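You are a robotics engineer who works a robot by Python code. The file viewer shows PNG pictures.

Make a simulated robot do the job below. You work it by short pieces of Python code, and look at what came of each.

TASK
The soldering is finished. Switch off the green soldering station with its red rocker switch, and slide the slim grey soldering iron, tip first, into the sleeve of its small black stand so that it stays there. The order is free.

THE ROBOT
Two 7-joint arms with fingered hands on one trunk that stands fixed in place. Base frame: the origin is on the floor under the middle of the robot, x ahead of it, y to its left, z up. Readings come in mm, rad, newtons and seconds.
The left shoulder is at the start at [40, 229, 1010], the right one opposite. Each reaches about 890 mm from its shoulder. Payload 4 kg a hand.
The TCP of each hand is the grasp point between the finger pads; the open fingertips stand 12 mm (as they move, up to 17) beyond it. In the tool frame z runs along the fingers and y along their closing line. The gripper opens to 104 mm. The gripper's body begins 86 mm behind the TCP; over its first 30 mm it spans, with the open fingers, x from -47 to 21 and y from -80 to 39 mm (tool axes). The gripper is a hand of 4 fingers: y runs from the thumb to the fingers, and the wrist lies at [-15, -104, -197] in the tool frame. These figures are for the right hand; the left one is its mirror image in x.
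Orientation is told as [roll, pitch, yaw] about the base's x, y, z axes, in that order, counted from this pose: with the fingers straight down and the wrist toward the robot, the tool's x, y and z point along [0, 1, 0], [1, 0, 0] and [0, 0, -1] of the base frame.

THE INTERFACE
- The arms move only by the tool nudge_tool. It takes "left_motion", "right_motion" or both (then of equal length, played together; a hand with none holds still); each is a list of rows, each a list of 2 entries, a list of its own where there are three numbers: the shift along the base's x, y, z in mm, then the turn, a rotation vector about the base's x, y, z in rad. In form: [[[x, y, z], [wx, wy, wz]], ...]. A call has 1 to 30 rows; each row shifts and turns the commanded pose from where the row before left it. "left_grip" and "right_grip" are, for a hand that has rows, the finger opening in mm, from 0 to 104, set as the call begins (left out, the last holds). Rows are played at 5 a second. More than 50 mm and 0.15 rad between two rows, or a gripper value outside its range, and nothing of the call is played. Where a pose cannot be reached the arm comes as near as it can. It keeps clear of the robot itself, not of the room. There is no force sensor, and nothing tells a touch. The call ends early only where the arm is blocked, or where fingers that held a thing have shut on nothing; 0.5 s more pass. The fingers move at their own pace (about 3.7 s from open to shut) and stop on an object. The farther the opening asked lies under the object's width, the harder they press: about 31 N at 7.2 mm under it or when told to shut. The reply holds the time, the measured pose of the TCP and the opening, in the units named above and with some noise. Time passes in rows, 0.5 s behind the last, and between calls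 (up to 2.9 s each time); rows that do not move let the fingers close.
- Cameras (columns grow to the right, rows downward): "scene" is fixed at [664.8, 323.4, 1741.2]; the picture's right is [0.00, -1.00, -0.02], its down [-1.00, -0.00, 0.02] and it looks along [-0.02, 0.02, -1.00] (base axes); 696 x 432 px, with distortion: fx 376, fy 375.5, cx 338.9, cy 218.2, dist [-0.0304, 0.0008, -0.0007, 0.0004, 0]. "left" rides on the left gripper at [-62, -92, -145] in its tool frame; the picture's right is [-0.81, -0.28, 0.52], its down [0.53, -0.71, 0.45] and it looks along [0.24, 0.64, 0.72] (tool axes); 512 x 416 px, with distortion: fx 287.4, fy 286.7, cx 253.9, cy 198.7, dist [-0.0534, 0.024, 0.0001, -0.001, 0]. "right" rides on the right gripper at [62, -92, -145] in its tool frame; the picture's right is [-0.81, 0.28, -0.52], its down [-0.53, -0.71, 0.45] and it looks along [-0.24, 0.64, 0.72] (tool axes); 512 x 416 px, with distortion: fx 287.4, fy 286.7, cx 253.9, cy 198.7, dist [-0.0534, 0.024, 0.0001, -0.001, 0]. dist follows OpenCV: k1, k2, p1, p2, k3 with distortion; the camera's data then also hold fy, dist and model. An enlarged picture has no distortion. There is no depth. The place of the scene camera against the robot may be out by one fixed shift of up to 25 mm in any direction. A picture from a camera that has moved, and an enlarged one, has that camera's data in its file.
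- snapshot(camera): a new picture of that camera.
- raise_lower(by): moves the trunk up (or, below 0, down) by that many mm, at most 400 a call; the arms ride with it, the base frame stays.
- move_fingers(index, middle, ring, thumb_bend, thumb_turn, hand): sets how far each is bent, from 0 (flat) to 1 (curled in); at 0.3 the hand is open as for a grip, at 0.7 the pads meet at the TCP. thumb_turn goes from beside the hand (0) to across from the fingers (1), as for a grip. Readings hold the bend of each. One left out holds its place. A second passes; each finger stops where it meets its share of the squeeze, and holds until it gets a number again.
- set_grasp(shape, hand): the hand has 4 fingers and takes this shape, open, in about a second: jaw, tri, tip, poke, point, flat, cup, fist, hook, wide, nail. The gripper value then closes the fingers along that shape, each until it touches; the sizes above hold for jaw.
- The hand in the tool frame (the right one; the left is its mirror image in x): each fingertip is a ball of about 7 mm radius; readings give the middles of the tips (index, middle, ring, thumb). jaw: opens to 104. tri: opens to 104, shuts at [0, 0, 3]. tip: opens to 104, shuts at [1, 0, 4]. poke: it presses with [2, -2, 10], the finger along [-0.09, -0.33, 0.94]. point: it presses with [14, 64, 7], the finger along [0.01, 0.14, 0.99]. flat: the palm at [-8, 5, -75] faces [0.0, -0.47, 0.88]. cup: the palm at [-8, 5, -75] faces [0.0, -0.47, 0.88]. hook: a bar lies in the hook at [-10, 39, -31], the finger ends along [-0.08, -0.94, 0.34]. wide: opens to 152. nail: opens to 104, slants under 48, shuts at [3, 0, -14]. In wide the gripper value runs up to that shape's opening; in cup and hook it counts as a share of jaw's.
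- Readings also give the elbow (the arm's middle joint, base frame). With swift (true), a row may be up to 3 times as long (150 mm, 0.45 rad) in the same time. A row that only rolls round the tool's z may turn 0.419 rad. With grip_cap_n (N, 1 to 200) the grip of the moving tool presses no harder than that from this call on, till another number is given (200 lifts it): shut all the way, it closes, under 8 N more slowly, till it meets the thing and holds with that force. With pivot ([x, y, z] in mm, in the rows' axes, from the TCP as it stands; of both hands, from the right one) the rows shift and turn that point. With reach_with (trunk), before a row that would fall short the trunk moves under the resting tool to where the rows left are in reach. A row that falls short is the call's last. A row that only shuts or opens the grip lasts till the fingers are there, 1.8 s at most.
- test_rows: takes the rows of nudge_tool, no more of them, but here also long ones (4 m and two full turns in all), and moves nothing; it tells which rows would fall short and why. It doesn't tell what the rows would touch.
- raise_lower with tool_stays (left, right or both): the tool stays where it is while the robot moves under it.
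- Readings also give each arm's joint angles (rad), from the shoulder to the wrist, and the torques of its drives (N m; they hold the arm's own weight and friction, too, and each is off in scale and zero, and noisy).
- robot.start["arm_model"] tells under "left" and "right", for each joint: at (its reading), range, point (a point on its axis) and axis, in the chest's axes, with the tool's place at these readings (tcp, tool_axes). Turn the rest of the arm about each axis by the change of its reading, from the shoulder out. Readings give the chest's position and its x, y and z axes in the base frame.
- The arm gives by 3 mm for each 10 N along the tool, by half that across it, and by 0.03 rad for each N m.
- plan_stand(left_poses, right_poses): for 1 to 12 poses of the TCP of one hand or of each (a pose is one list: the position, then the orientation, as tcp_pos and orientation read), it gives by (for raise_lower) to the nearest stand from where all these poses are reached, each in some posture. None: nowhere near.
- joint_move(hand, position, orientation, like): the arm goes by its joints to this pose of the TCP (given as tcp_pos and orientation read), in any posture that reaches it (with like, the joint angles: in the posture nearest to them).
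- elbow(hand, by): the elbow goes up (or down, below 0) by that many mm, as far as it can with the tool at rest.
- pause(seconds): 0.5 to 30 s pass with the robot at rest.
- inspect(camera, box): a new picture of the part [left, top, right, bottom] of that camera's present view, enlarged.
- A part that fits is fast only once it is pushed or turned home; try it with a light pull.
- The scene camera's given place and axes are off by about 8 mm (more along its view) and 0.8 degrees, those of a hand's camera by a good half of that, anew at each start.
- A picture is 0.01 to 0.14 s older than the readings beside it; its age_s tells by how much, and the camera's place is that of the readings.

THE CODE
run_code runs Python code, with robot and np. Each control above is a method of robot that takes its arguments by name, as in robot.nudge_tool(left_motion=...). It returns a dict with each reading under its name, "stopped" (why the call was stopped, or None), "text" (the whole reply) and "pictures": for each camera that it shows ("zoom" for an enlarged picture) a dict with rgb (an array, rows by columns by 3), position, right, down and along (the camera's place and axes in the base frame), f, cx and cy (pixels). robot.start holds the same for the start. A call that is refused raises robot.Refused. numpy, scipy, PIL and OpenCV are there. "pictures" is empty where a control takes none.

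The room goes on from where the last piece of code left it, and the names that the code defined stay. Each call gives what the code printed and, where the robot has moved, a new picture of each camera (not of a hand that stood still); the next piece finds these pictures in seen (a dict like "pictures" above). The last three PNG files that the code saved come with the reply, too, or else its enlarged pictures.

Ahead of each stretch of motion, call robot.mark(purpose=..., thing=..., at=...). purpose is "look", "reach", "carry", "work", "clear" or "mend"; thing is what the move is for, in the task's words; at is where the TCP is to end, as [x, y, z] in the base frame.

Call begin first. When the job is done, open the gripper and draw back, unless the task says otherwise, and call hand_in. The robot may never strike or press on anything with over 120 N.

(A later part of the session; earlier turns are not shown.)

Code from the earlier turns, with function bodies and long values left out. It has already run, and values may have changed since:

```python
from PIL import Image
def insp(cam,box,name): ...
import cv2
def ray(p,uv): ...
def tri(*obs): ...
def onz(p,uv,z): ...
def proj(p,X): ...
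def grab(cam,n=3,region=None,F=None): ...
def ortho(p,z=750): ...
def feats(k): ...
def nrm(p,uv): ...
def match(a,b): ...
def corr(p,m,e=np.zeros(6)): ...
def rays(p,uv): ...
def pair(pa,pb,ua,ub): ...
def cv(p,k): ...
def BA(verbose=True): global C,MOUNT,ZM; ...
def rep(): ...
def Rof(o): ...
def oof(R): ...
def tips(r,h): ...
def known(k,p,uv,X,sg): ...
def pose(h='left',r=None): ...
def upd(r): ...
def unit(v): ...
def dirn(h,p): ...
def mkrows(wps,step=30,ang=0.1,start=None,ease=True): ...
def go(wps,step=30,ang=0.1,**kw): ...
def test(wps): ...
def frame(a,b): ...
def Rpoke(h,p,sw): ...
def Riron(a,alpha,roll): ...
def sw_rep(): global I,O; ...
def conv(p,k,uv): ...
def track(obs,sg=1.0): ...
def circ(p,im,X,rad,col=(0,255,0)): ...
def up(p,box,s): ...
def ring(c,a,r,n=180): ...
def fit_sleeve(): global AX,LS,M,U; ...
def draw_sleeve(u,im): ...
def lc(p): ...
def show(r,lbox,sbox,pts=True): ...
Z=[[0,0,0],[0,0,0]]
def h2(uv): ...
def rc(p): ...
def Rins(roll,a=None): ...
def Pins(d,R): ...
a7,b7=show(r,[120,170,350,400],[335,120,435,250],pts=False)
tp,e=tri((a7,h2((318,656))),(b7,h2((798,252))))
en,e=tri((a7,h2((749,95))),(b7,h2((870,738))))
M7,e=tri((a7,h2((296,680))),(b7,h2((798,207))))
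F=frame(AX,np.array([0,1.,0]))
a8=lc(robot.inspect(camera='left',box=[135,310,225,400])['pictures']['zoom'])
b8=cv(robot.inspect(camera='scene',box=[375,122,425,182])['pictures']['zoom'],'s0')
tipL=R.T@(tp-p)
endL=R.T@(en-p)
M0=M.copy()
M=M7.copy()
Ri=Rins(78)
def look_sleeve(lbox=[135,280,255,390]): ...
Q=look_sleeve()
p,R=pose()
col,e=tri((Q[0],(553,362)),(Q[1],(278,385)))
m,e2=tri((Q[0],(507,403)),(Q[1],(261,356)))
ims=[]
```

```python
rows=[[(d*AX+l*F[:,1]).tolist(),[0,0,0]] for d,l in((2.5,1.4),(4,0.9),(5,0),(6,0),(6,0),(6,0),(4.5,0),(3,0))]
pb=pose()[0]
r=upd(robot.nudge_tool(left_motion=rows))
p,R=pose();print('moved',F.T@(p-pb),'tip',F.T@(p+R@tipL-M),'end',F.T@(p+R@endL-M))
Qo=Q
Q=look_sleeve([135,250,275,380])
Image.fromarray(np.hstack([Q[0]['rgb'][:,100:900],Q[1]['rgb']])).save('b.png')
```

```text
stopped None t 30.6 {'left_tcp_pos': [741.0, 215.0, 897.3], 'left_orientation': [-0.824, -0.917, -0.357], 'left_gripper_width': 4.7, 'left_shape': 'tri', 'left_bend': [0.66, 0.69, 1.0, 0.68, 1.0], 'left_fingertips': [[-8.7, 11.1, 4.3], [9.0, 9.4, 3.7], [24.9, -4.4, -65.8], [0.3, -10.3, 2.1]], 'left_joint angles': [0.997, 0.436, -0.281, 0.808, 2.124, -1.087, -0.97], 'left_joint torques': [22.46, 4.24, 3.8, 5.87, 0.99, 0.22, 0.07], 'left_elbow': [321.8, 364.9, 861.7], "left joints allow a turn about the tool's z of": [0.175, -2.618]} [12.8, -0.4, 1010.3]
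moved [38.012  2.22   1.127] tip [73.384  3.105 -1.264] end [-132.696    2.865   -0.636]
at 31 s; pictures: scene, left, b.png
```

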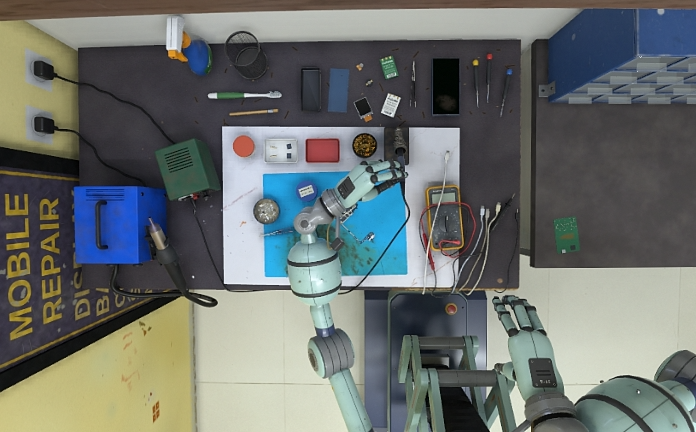

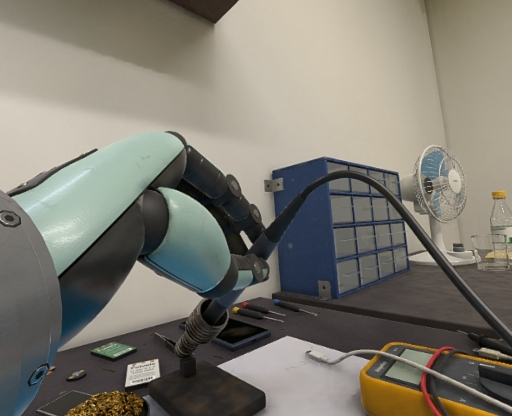

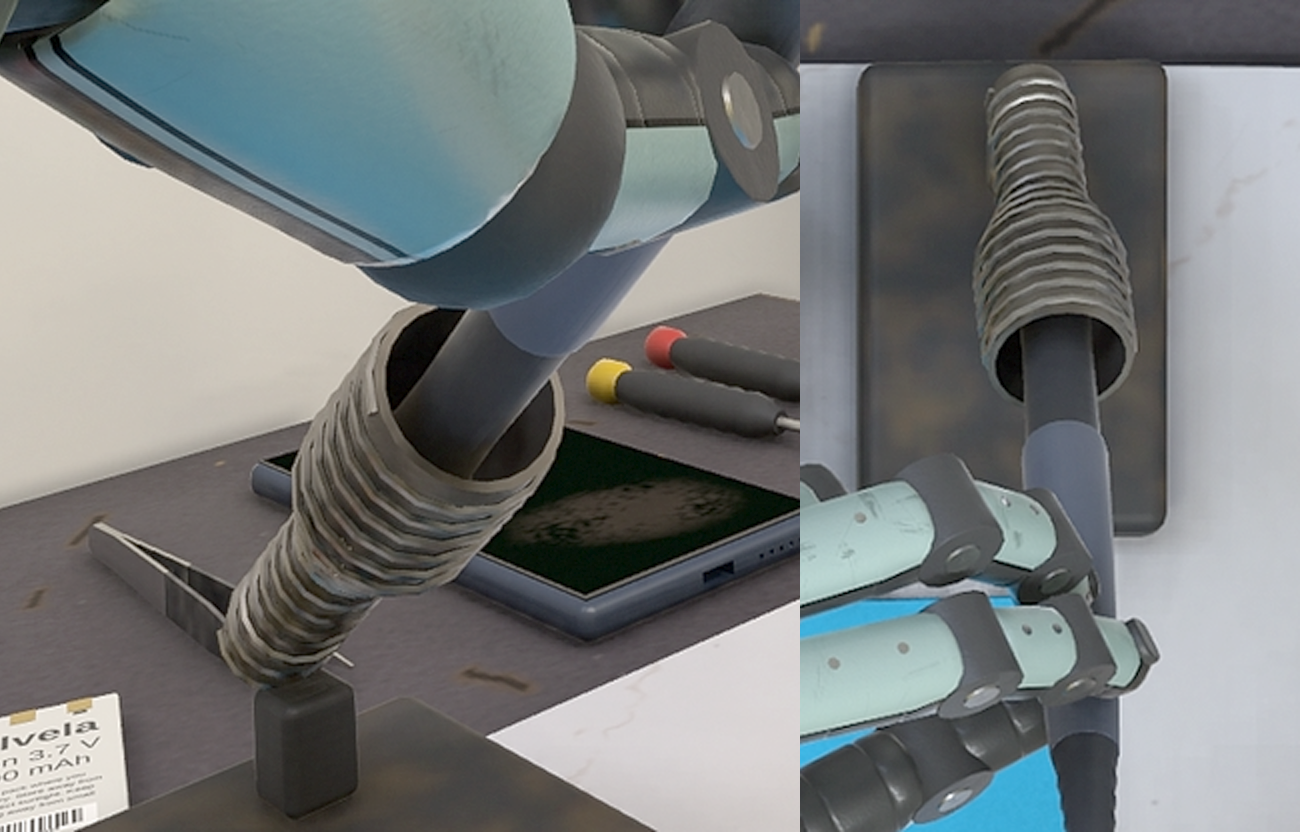

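```python
pb=pose()[0]
r=upd(robot.nudge_tool(left_motion=[[(1.7*AX-0.4*F[:,2]).tolist(),[0,0,0]]]*2))
p,R=pose();print('moved',F.T@(p-pb),'tip',F.T@(p+R@tipL-M))
Qo=Q
Q=look_sleeve([135,250,275,380])
g=lambda q,b:np.float32(cv2.cvtColor(q['rgb'],cv2.COLOR_RGB2GRAY)[b[1]:b[3],b[0]:b[2]])
print('stand shift px',cv2.phaseCorrelate(g(Qo[1],(150,40,360,320)),g(Q[1],(150,40,360,320))))
Image.fromarray(np.hstack([Q[0]['rgb'][:,100:900],Q[1]['rgb']])).save('b.png')
```

```text
stopped None t 31.4 {'left_tcp_pos': [742.3, 215.0, 896.8], 'left_orientation': [-0.824, -0.92, -0.361], 'left_gripper_width': 4.8, 'left_shape': 'tri', 'left_bend': [0.66, 0.68, 1.0, 0.68, 1.0], 'left_fingertips': [[-9.1, 10.5, 4.8], [9.0, 9.4, 3.7], [24.9, -4.4, -65.8], [-0.4, -10.0, 3.3]], 'left_joint angles': [1.009, 0.429, -0.278, 0.775, 2.128, -1.105, -0.99], 'left_joint torques': [21.38, 3.54, 3.2, 4.61, 0.35, 0.57, -0.1], 'left_elbow': [323.6, 365.3, 866.1], "left joints allow a turn about the tool's z of": [0.0, -2.618]} [12.3, -0.4, 1010.3]
moved [1.326 0.008 0.427] tip [74.692  2.541 -0.421]
stand shift px ((-0.7204106877001664, -6.846908570671758), 0.786480228964684)
at 31 s; pictures: scene, b.png
```

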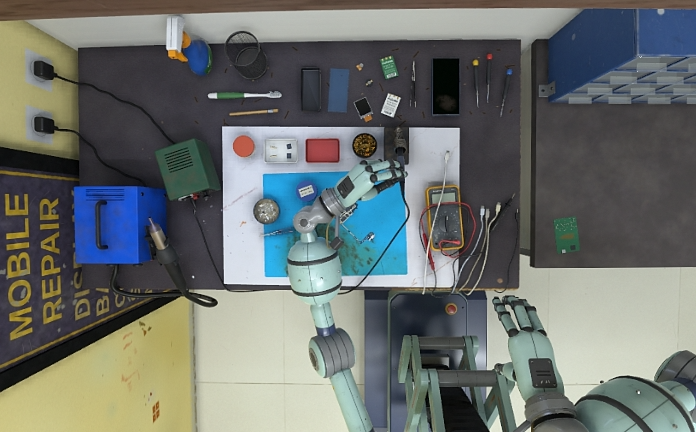

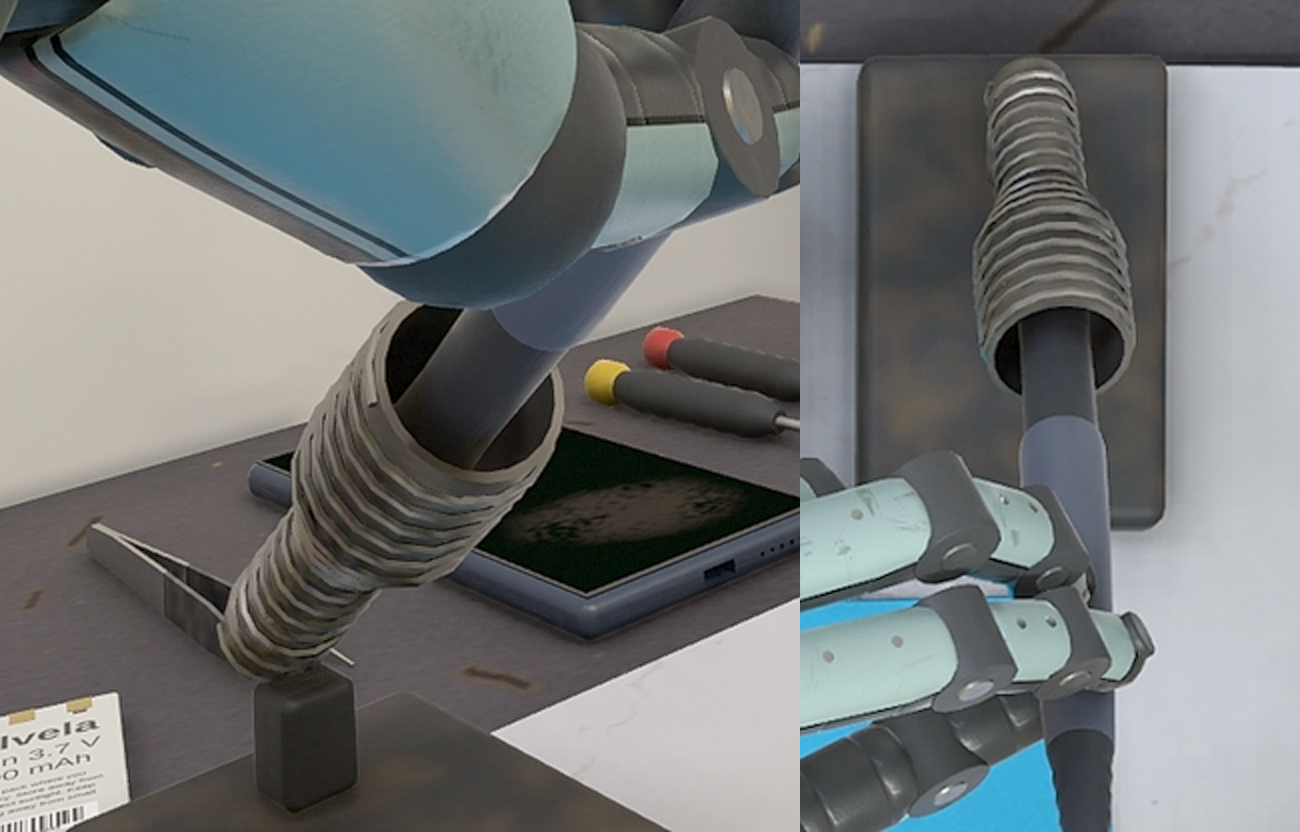

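```python
p,R=pose()
pend=p-70*R[:,2]+[-70,30,70]
robot.mark(purpose='clear',thing='slim grey soldering iron',at=pend.round(0).tolist())
r=upd(robot.nudge_tool(left_motion=[[(-1.0*AX).tolist(),[0,0,0]]]+[Z]*7,left_grip=64))
Qo=Q
Q=look_sleeve([150,170,360,380])
print('stand shift px',cv2.phaseCorrelate(g(Qo[1],(150,40,360,320)),g(Q[1],(150,40,360,320))))
print(tips(r,'left'),R)
Image.fromarray(np.hstack([Q[0]['rgb'],Q[1]['rgb']])).save('b.png')
r8=insp('right',[60,40,230,190],'r8')
```

```text
stopped None t 33.5 {'left_tcp_pos': [743.1, 216.3, 895.7], 'left_orientation': [-0.824, -0.917, -0.362], 'left_gripper_width': 64.3, 'left_shape': 'tri', 'left_bend': [0.45, 0.45, 0.95, 0.45, 0.99], 'left_fingertips': [[-8.1, 39.2, 4.4], [9.6, 39.2, 3.8], [24.4, -6.6, -55.3], [0.3, -40.3, 2.4]], 'left_joint angles': [1.007, 0.431, -0.278, 0.778, 2.128, -1.107, -0.988], 'left_joint torques': [22.1, 3.68, 3.68, 5.59, 0.89, 0.11, 0.04], 'left_elbow': [322.1, 362.7, 862.7], "left joints allow a turn about the tool's z of": [0.0, -2.618]} [12.8, -0.4, 1010.3]
stand shift px ((-0.5334692475349527, -4.789860557527987), 0.9539441530105999)
[[760.11  200.522 928.614]
 [773.864 208.641 920.961]
 [744.995 276.701 902.417]
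 [721.    223.004 862.585]] [[ 0.786  0.567  0.246]
 [ 0.429 -0.214 -0.877]
 [-0.445  0.796 -0.412]]
r8 (416, 512, 3) {'position': array([ 358.9,  124. , 1216. ]), 'right': array([ 0.273, -0.811,  0.517]), 'down': array([-0.714, -0.531, -0.456]), 'along': array([ 0.644, -0.245, -0.724]), 'f': 773.5, 'cx': 555.7, 'cy': 439.5, 'age_s': 0.025}
at 33 s; pictures: scene, left, b.png, r8.png
```

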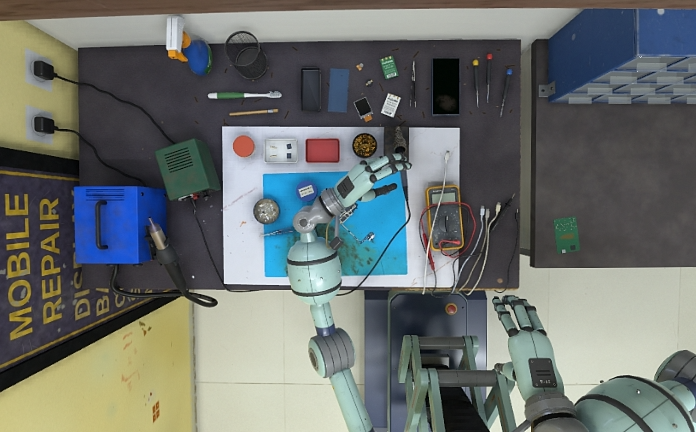

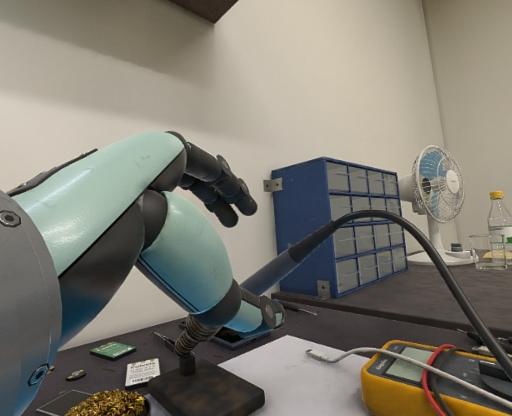

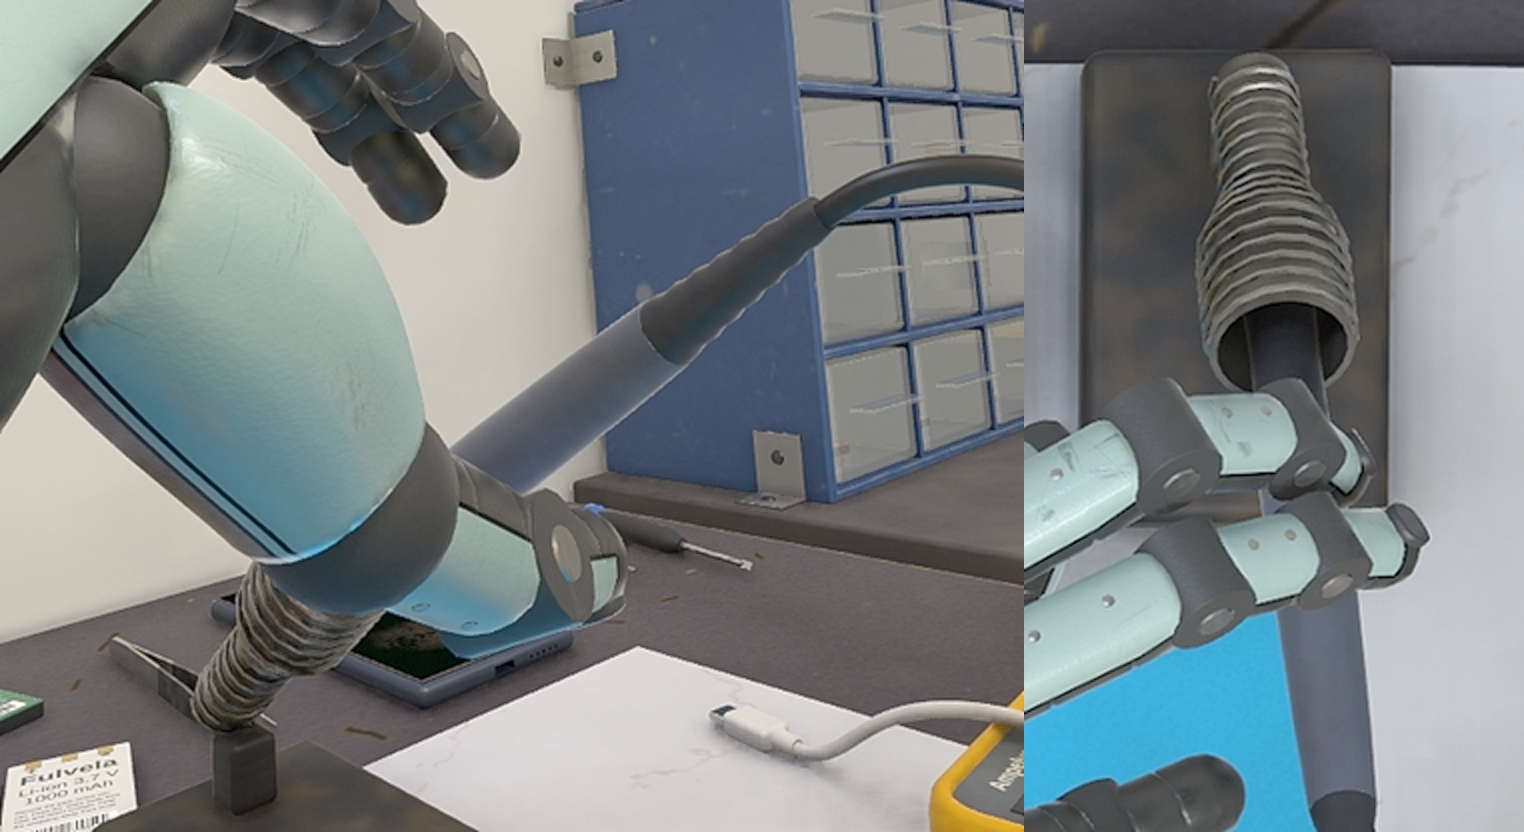

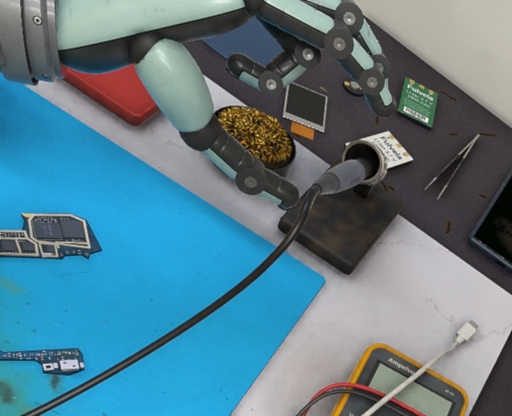

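```python
en2,e=tri((Q[0],(822,214)),(rc(r8),(316,191)));print(en2,e)
g2,e=tri((Q[0],(668,331)),(Q[1],(318,813)));print(g2,e)
Mn=M0+[2.2,0.2,0]
print('end',F.T@(en2-Mn),'depth',204.5-np.linalg.norm(en2-Mn),'grey end',F.T@(g2-Mn),'depth',170.5-np.linalg.norm(g2-Mn))
p,R=pose()
w=[(p-45*R[:,2],R),(p-70*R[:,2]+[-80,40,80],R)]
test(w)
r9=insp('right',[150,75,215,135],'r9')
```

```text
[687.039 199.396 910.408] [0.1, 0.1]
[714.893 201.016 893.516] [1.0, 1.0]
end [-129.631   -6.383  -24.223] depth 72.47070579275601 grey end [-97.357  -4.576 -19.879] depth 71.02924083256357
every row is in reach
left fingertips at the last pose, as now bent (base frame): [[662.0, 301.0, 1038.0], [676.0, 309.0, 1030.0], [648.0, 378.0, 1011.0], [624.0, 323.0, 971.0]]
r9 (416, 512, 3) {'position': array([ 358.9,  124. , 1216. ]), 'right': array([ 0.273, -0.811,  0.517]), 'down': array([-0.714, -0.531, -0.456]), 'along': array([ 0.644, -0.245, -0.724]), 'f': 1938.7, 'cx': 742.7, 'cy': 848.3, 'age_s': 0.025}
at 33 s; pictures: scene, r9.png
```

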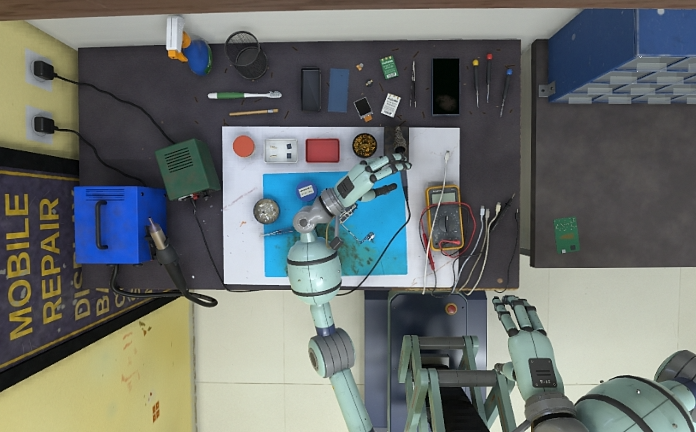

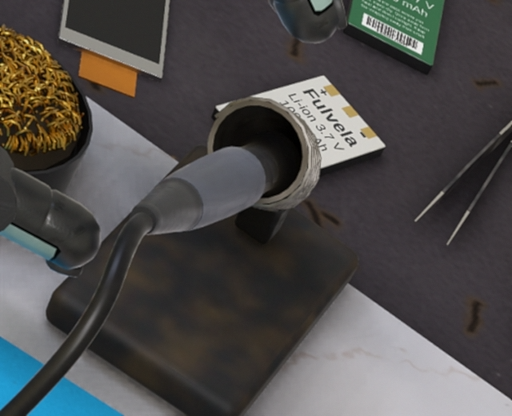

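```python
p,R=pose()
pend=p+[-110,110,100]
robot.mark(purpose='clear',thing='slim grey soldering iron',at=pend.round(0).tolist())
r=go([(p+[-16,42,10],R),(pend,R)],step=22,ang=0.08,left_grip=104)
Qo=Q
Q=look_sleeve([150,250,360,416])
print('stand shift px',cv2.phaseCorrelate(g(Qo[1],(150,40,360,320)),g(Q[1],(150,40,360,320))))
sE=grab('scene',3,(60,20,540,320))
Image.fromarray(sE['rgb'][100:1050,260:1750]).save('c.png')
zE=insp('scene',[165,182,225,222],'zE')
rE=insp('right',[150,75,215,135],'rE')
```

```text
stopped None t 35.8 {'left_tcp_pos': [631.7, 324.9, 997.3], 'left_orientation': [-0.821, -0.916, -0.362], 'left_gripper_width': 103.7, 'left_shape': 'tri', 'left_bend': [0.3, 0.3, 0.95, 0.3, 0.97], 'left_fingertips': [[-8.5, 59.0, 3.1], [8.8, 59.3, 4.0], [24.4, -6.6, -55.3], [0.2, -59.5, 1.8]], 'left_joint angles': [0.824, 0.798, -0.159, 1.267, 2.238, -1.103, -0.635], 'left_joint torques': [17.09, 8.75, 6.05, 4.29, 0.89, 0.51, 0.06], 'left_elbow': [240.6, 471.0, 865.4], "left joints allow a turn about the tool's z of": [0.873, -2.967]} [12.7, 0.7, 1009.3]
stand shift px ((0.04661171797934571, -0.0071097200071505995), 0.9279069137671356)
zE (434, 696, 3) {'position': array([ 664.8,  323.4, 1741.2]), 'right': array([ 0.   , -1.   , -0.024]), 'down': array([-1.   , -0.001,  0.024]), 'along': array([-0.024,  0.024, -0.999]), 'f': 4052.8, 'cx': 1907.8, 'cy': 392.5, 'age_s': 0.041}
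rE (416, 512, 3) {'position': array([ 358.8,  123.9, 1216. ]), 'right': array([ 0.273, -0.811,  0.517]), 'down': array([-0.714, -0.531, -0.456]), 'along': array([ 0.644, -0.245, -0.724]), 'f': 1938.7, 'cx': 742.7, 'cy': 848.3, 'age_s': 0.036}
at 36 s; pictures: scene, left, c.png, zE.png, rE.png
```

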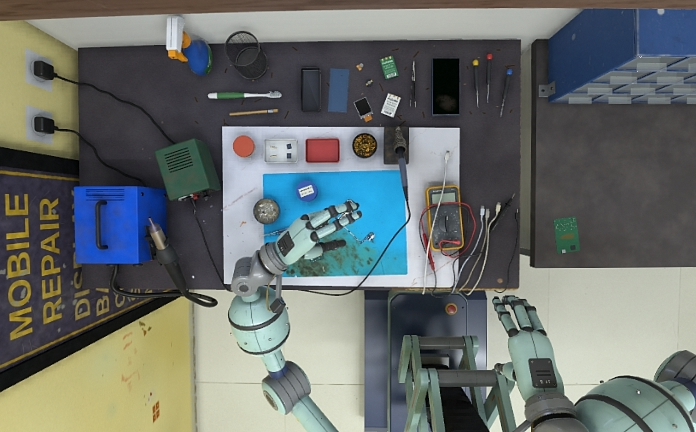

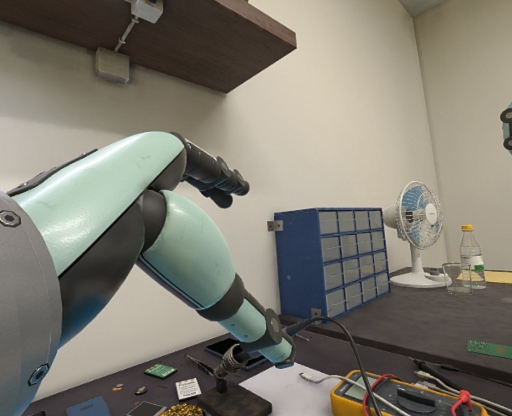

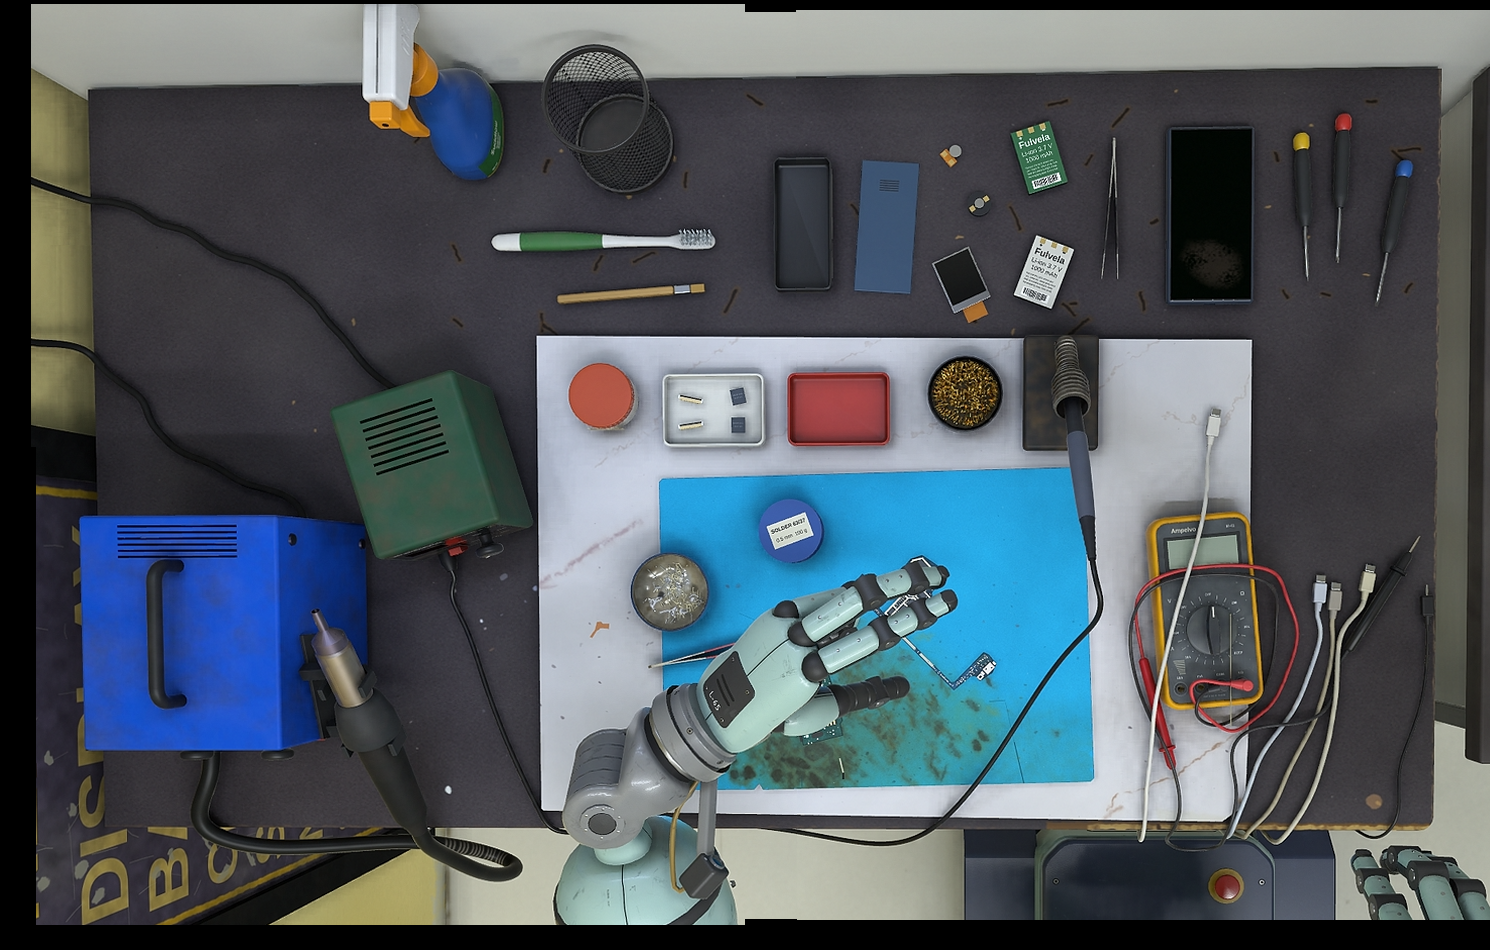

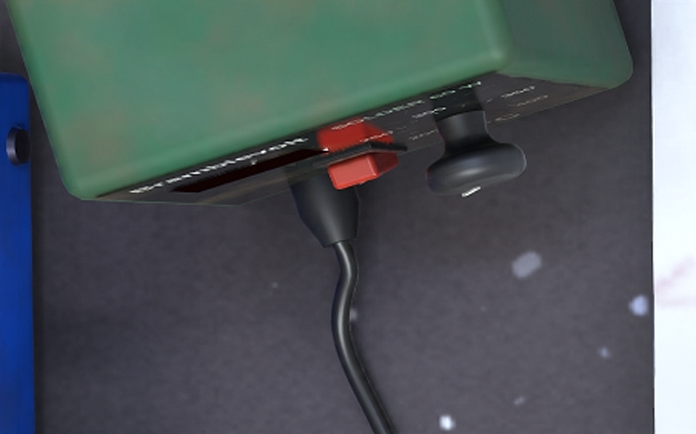

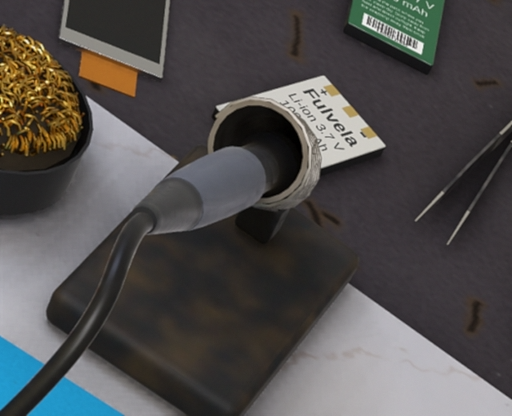

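Request:
hand_in()

```text
Handed in.
```

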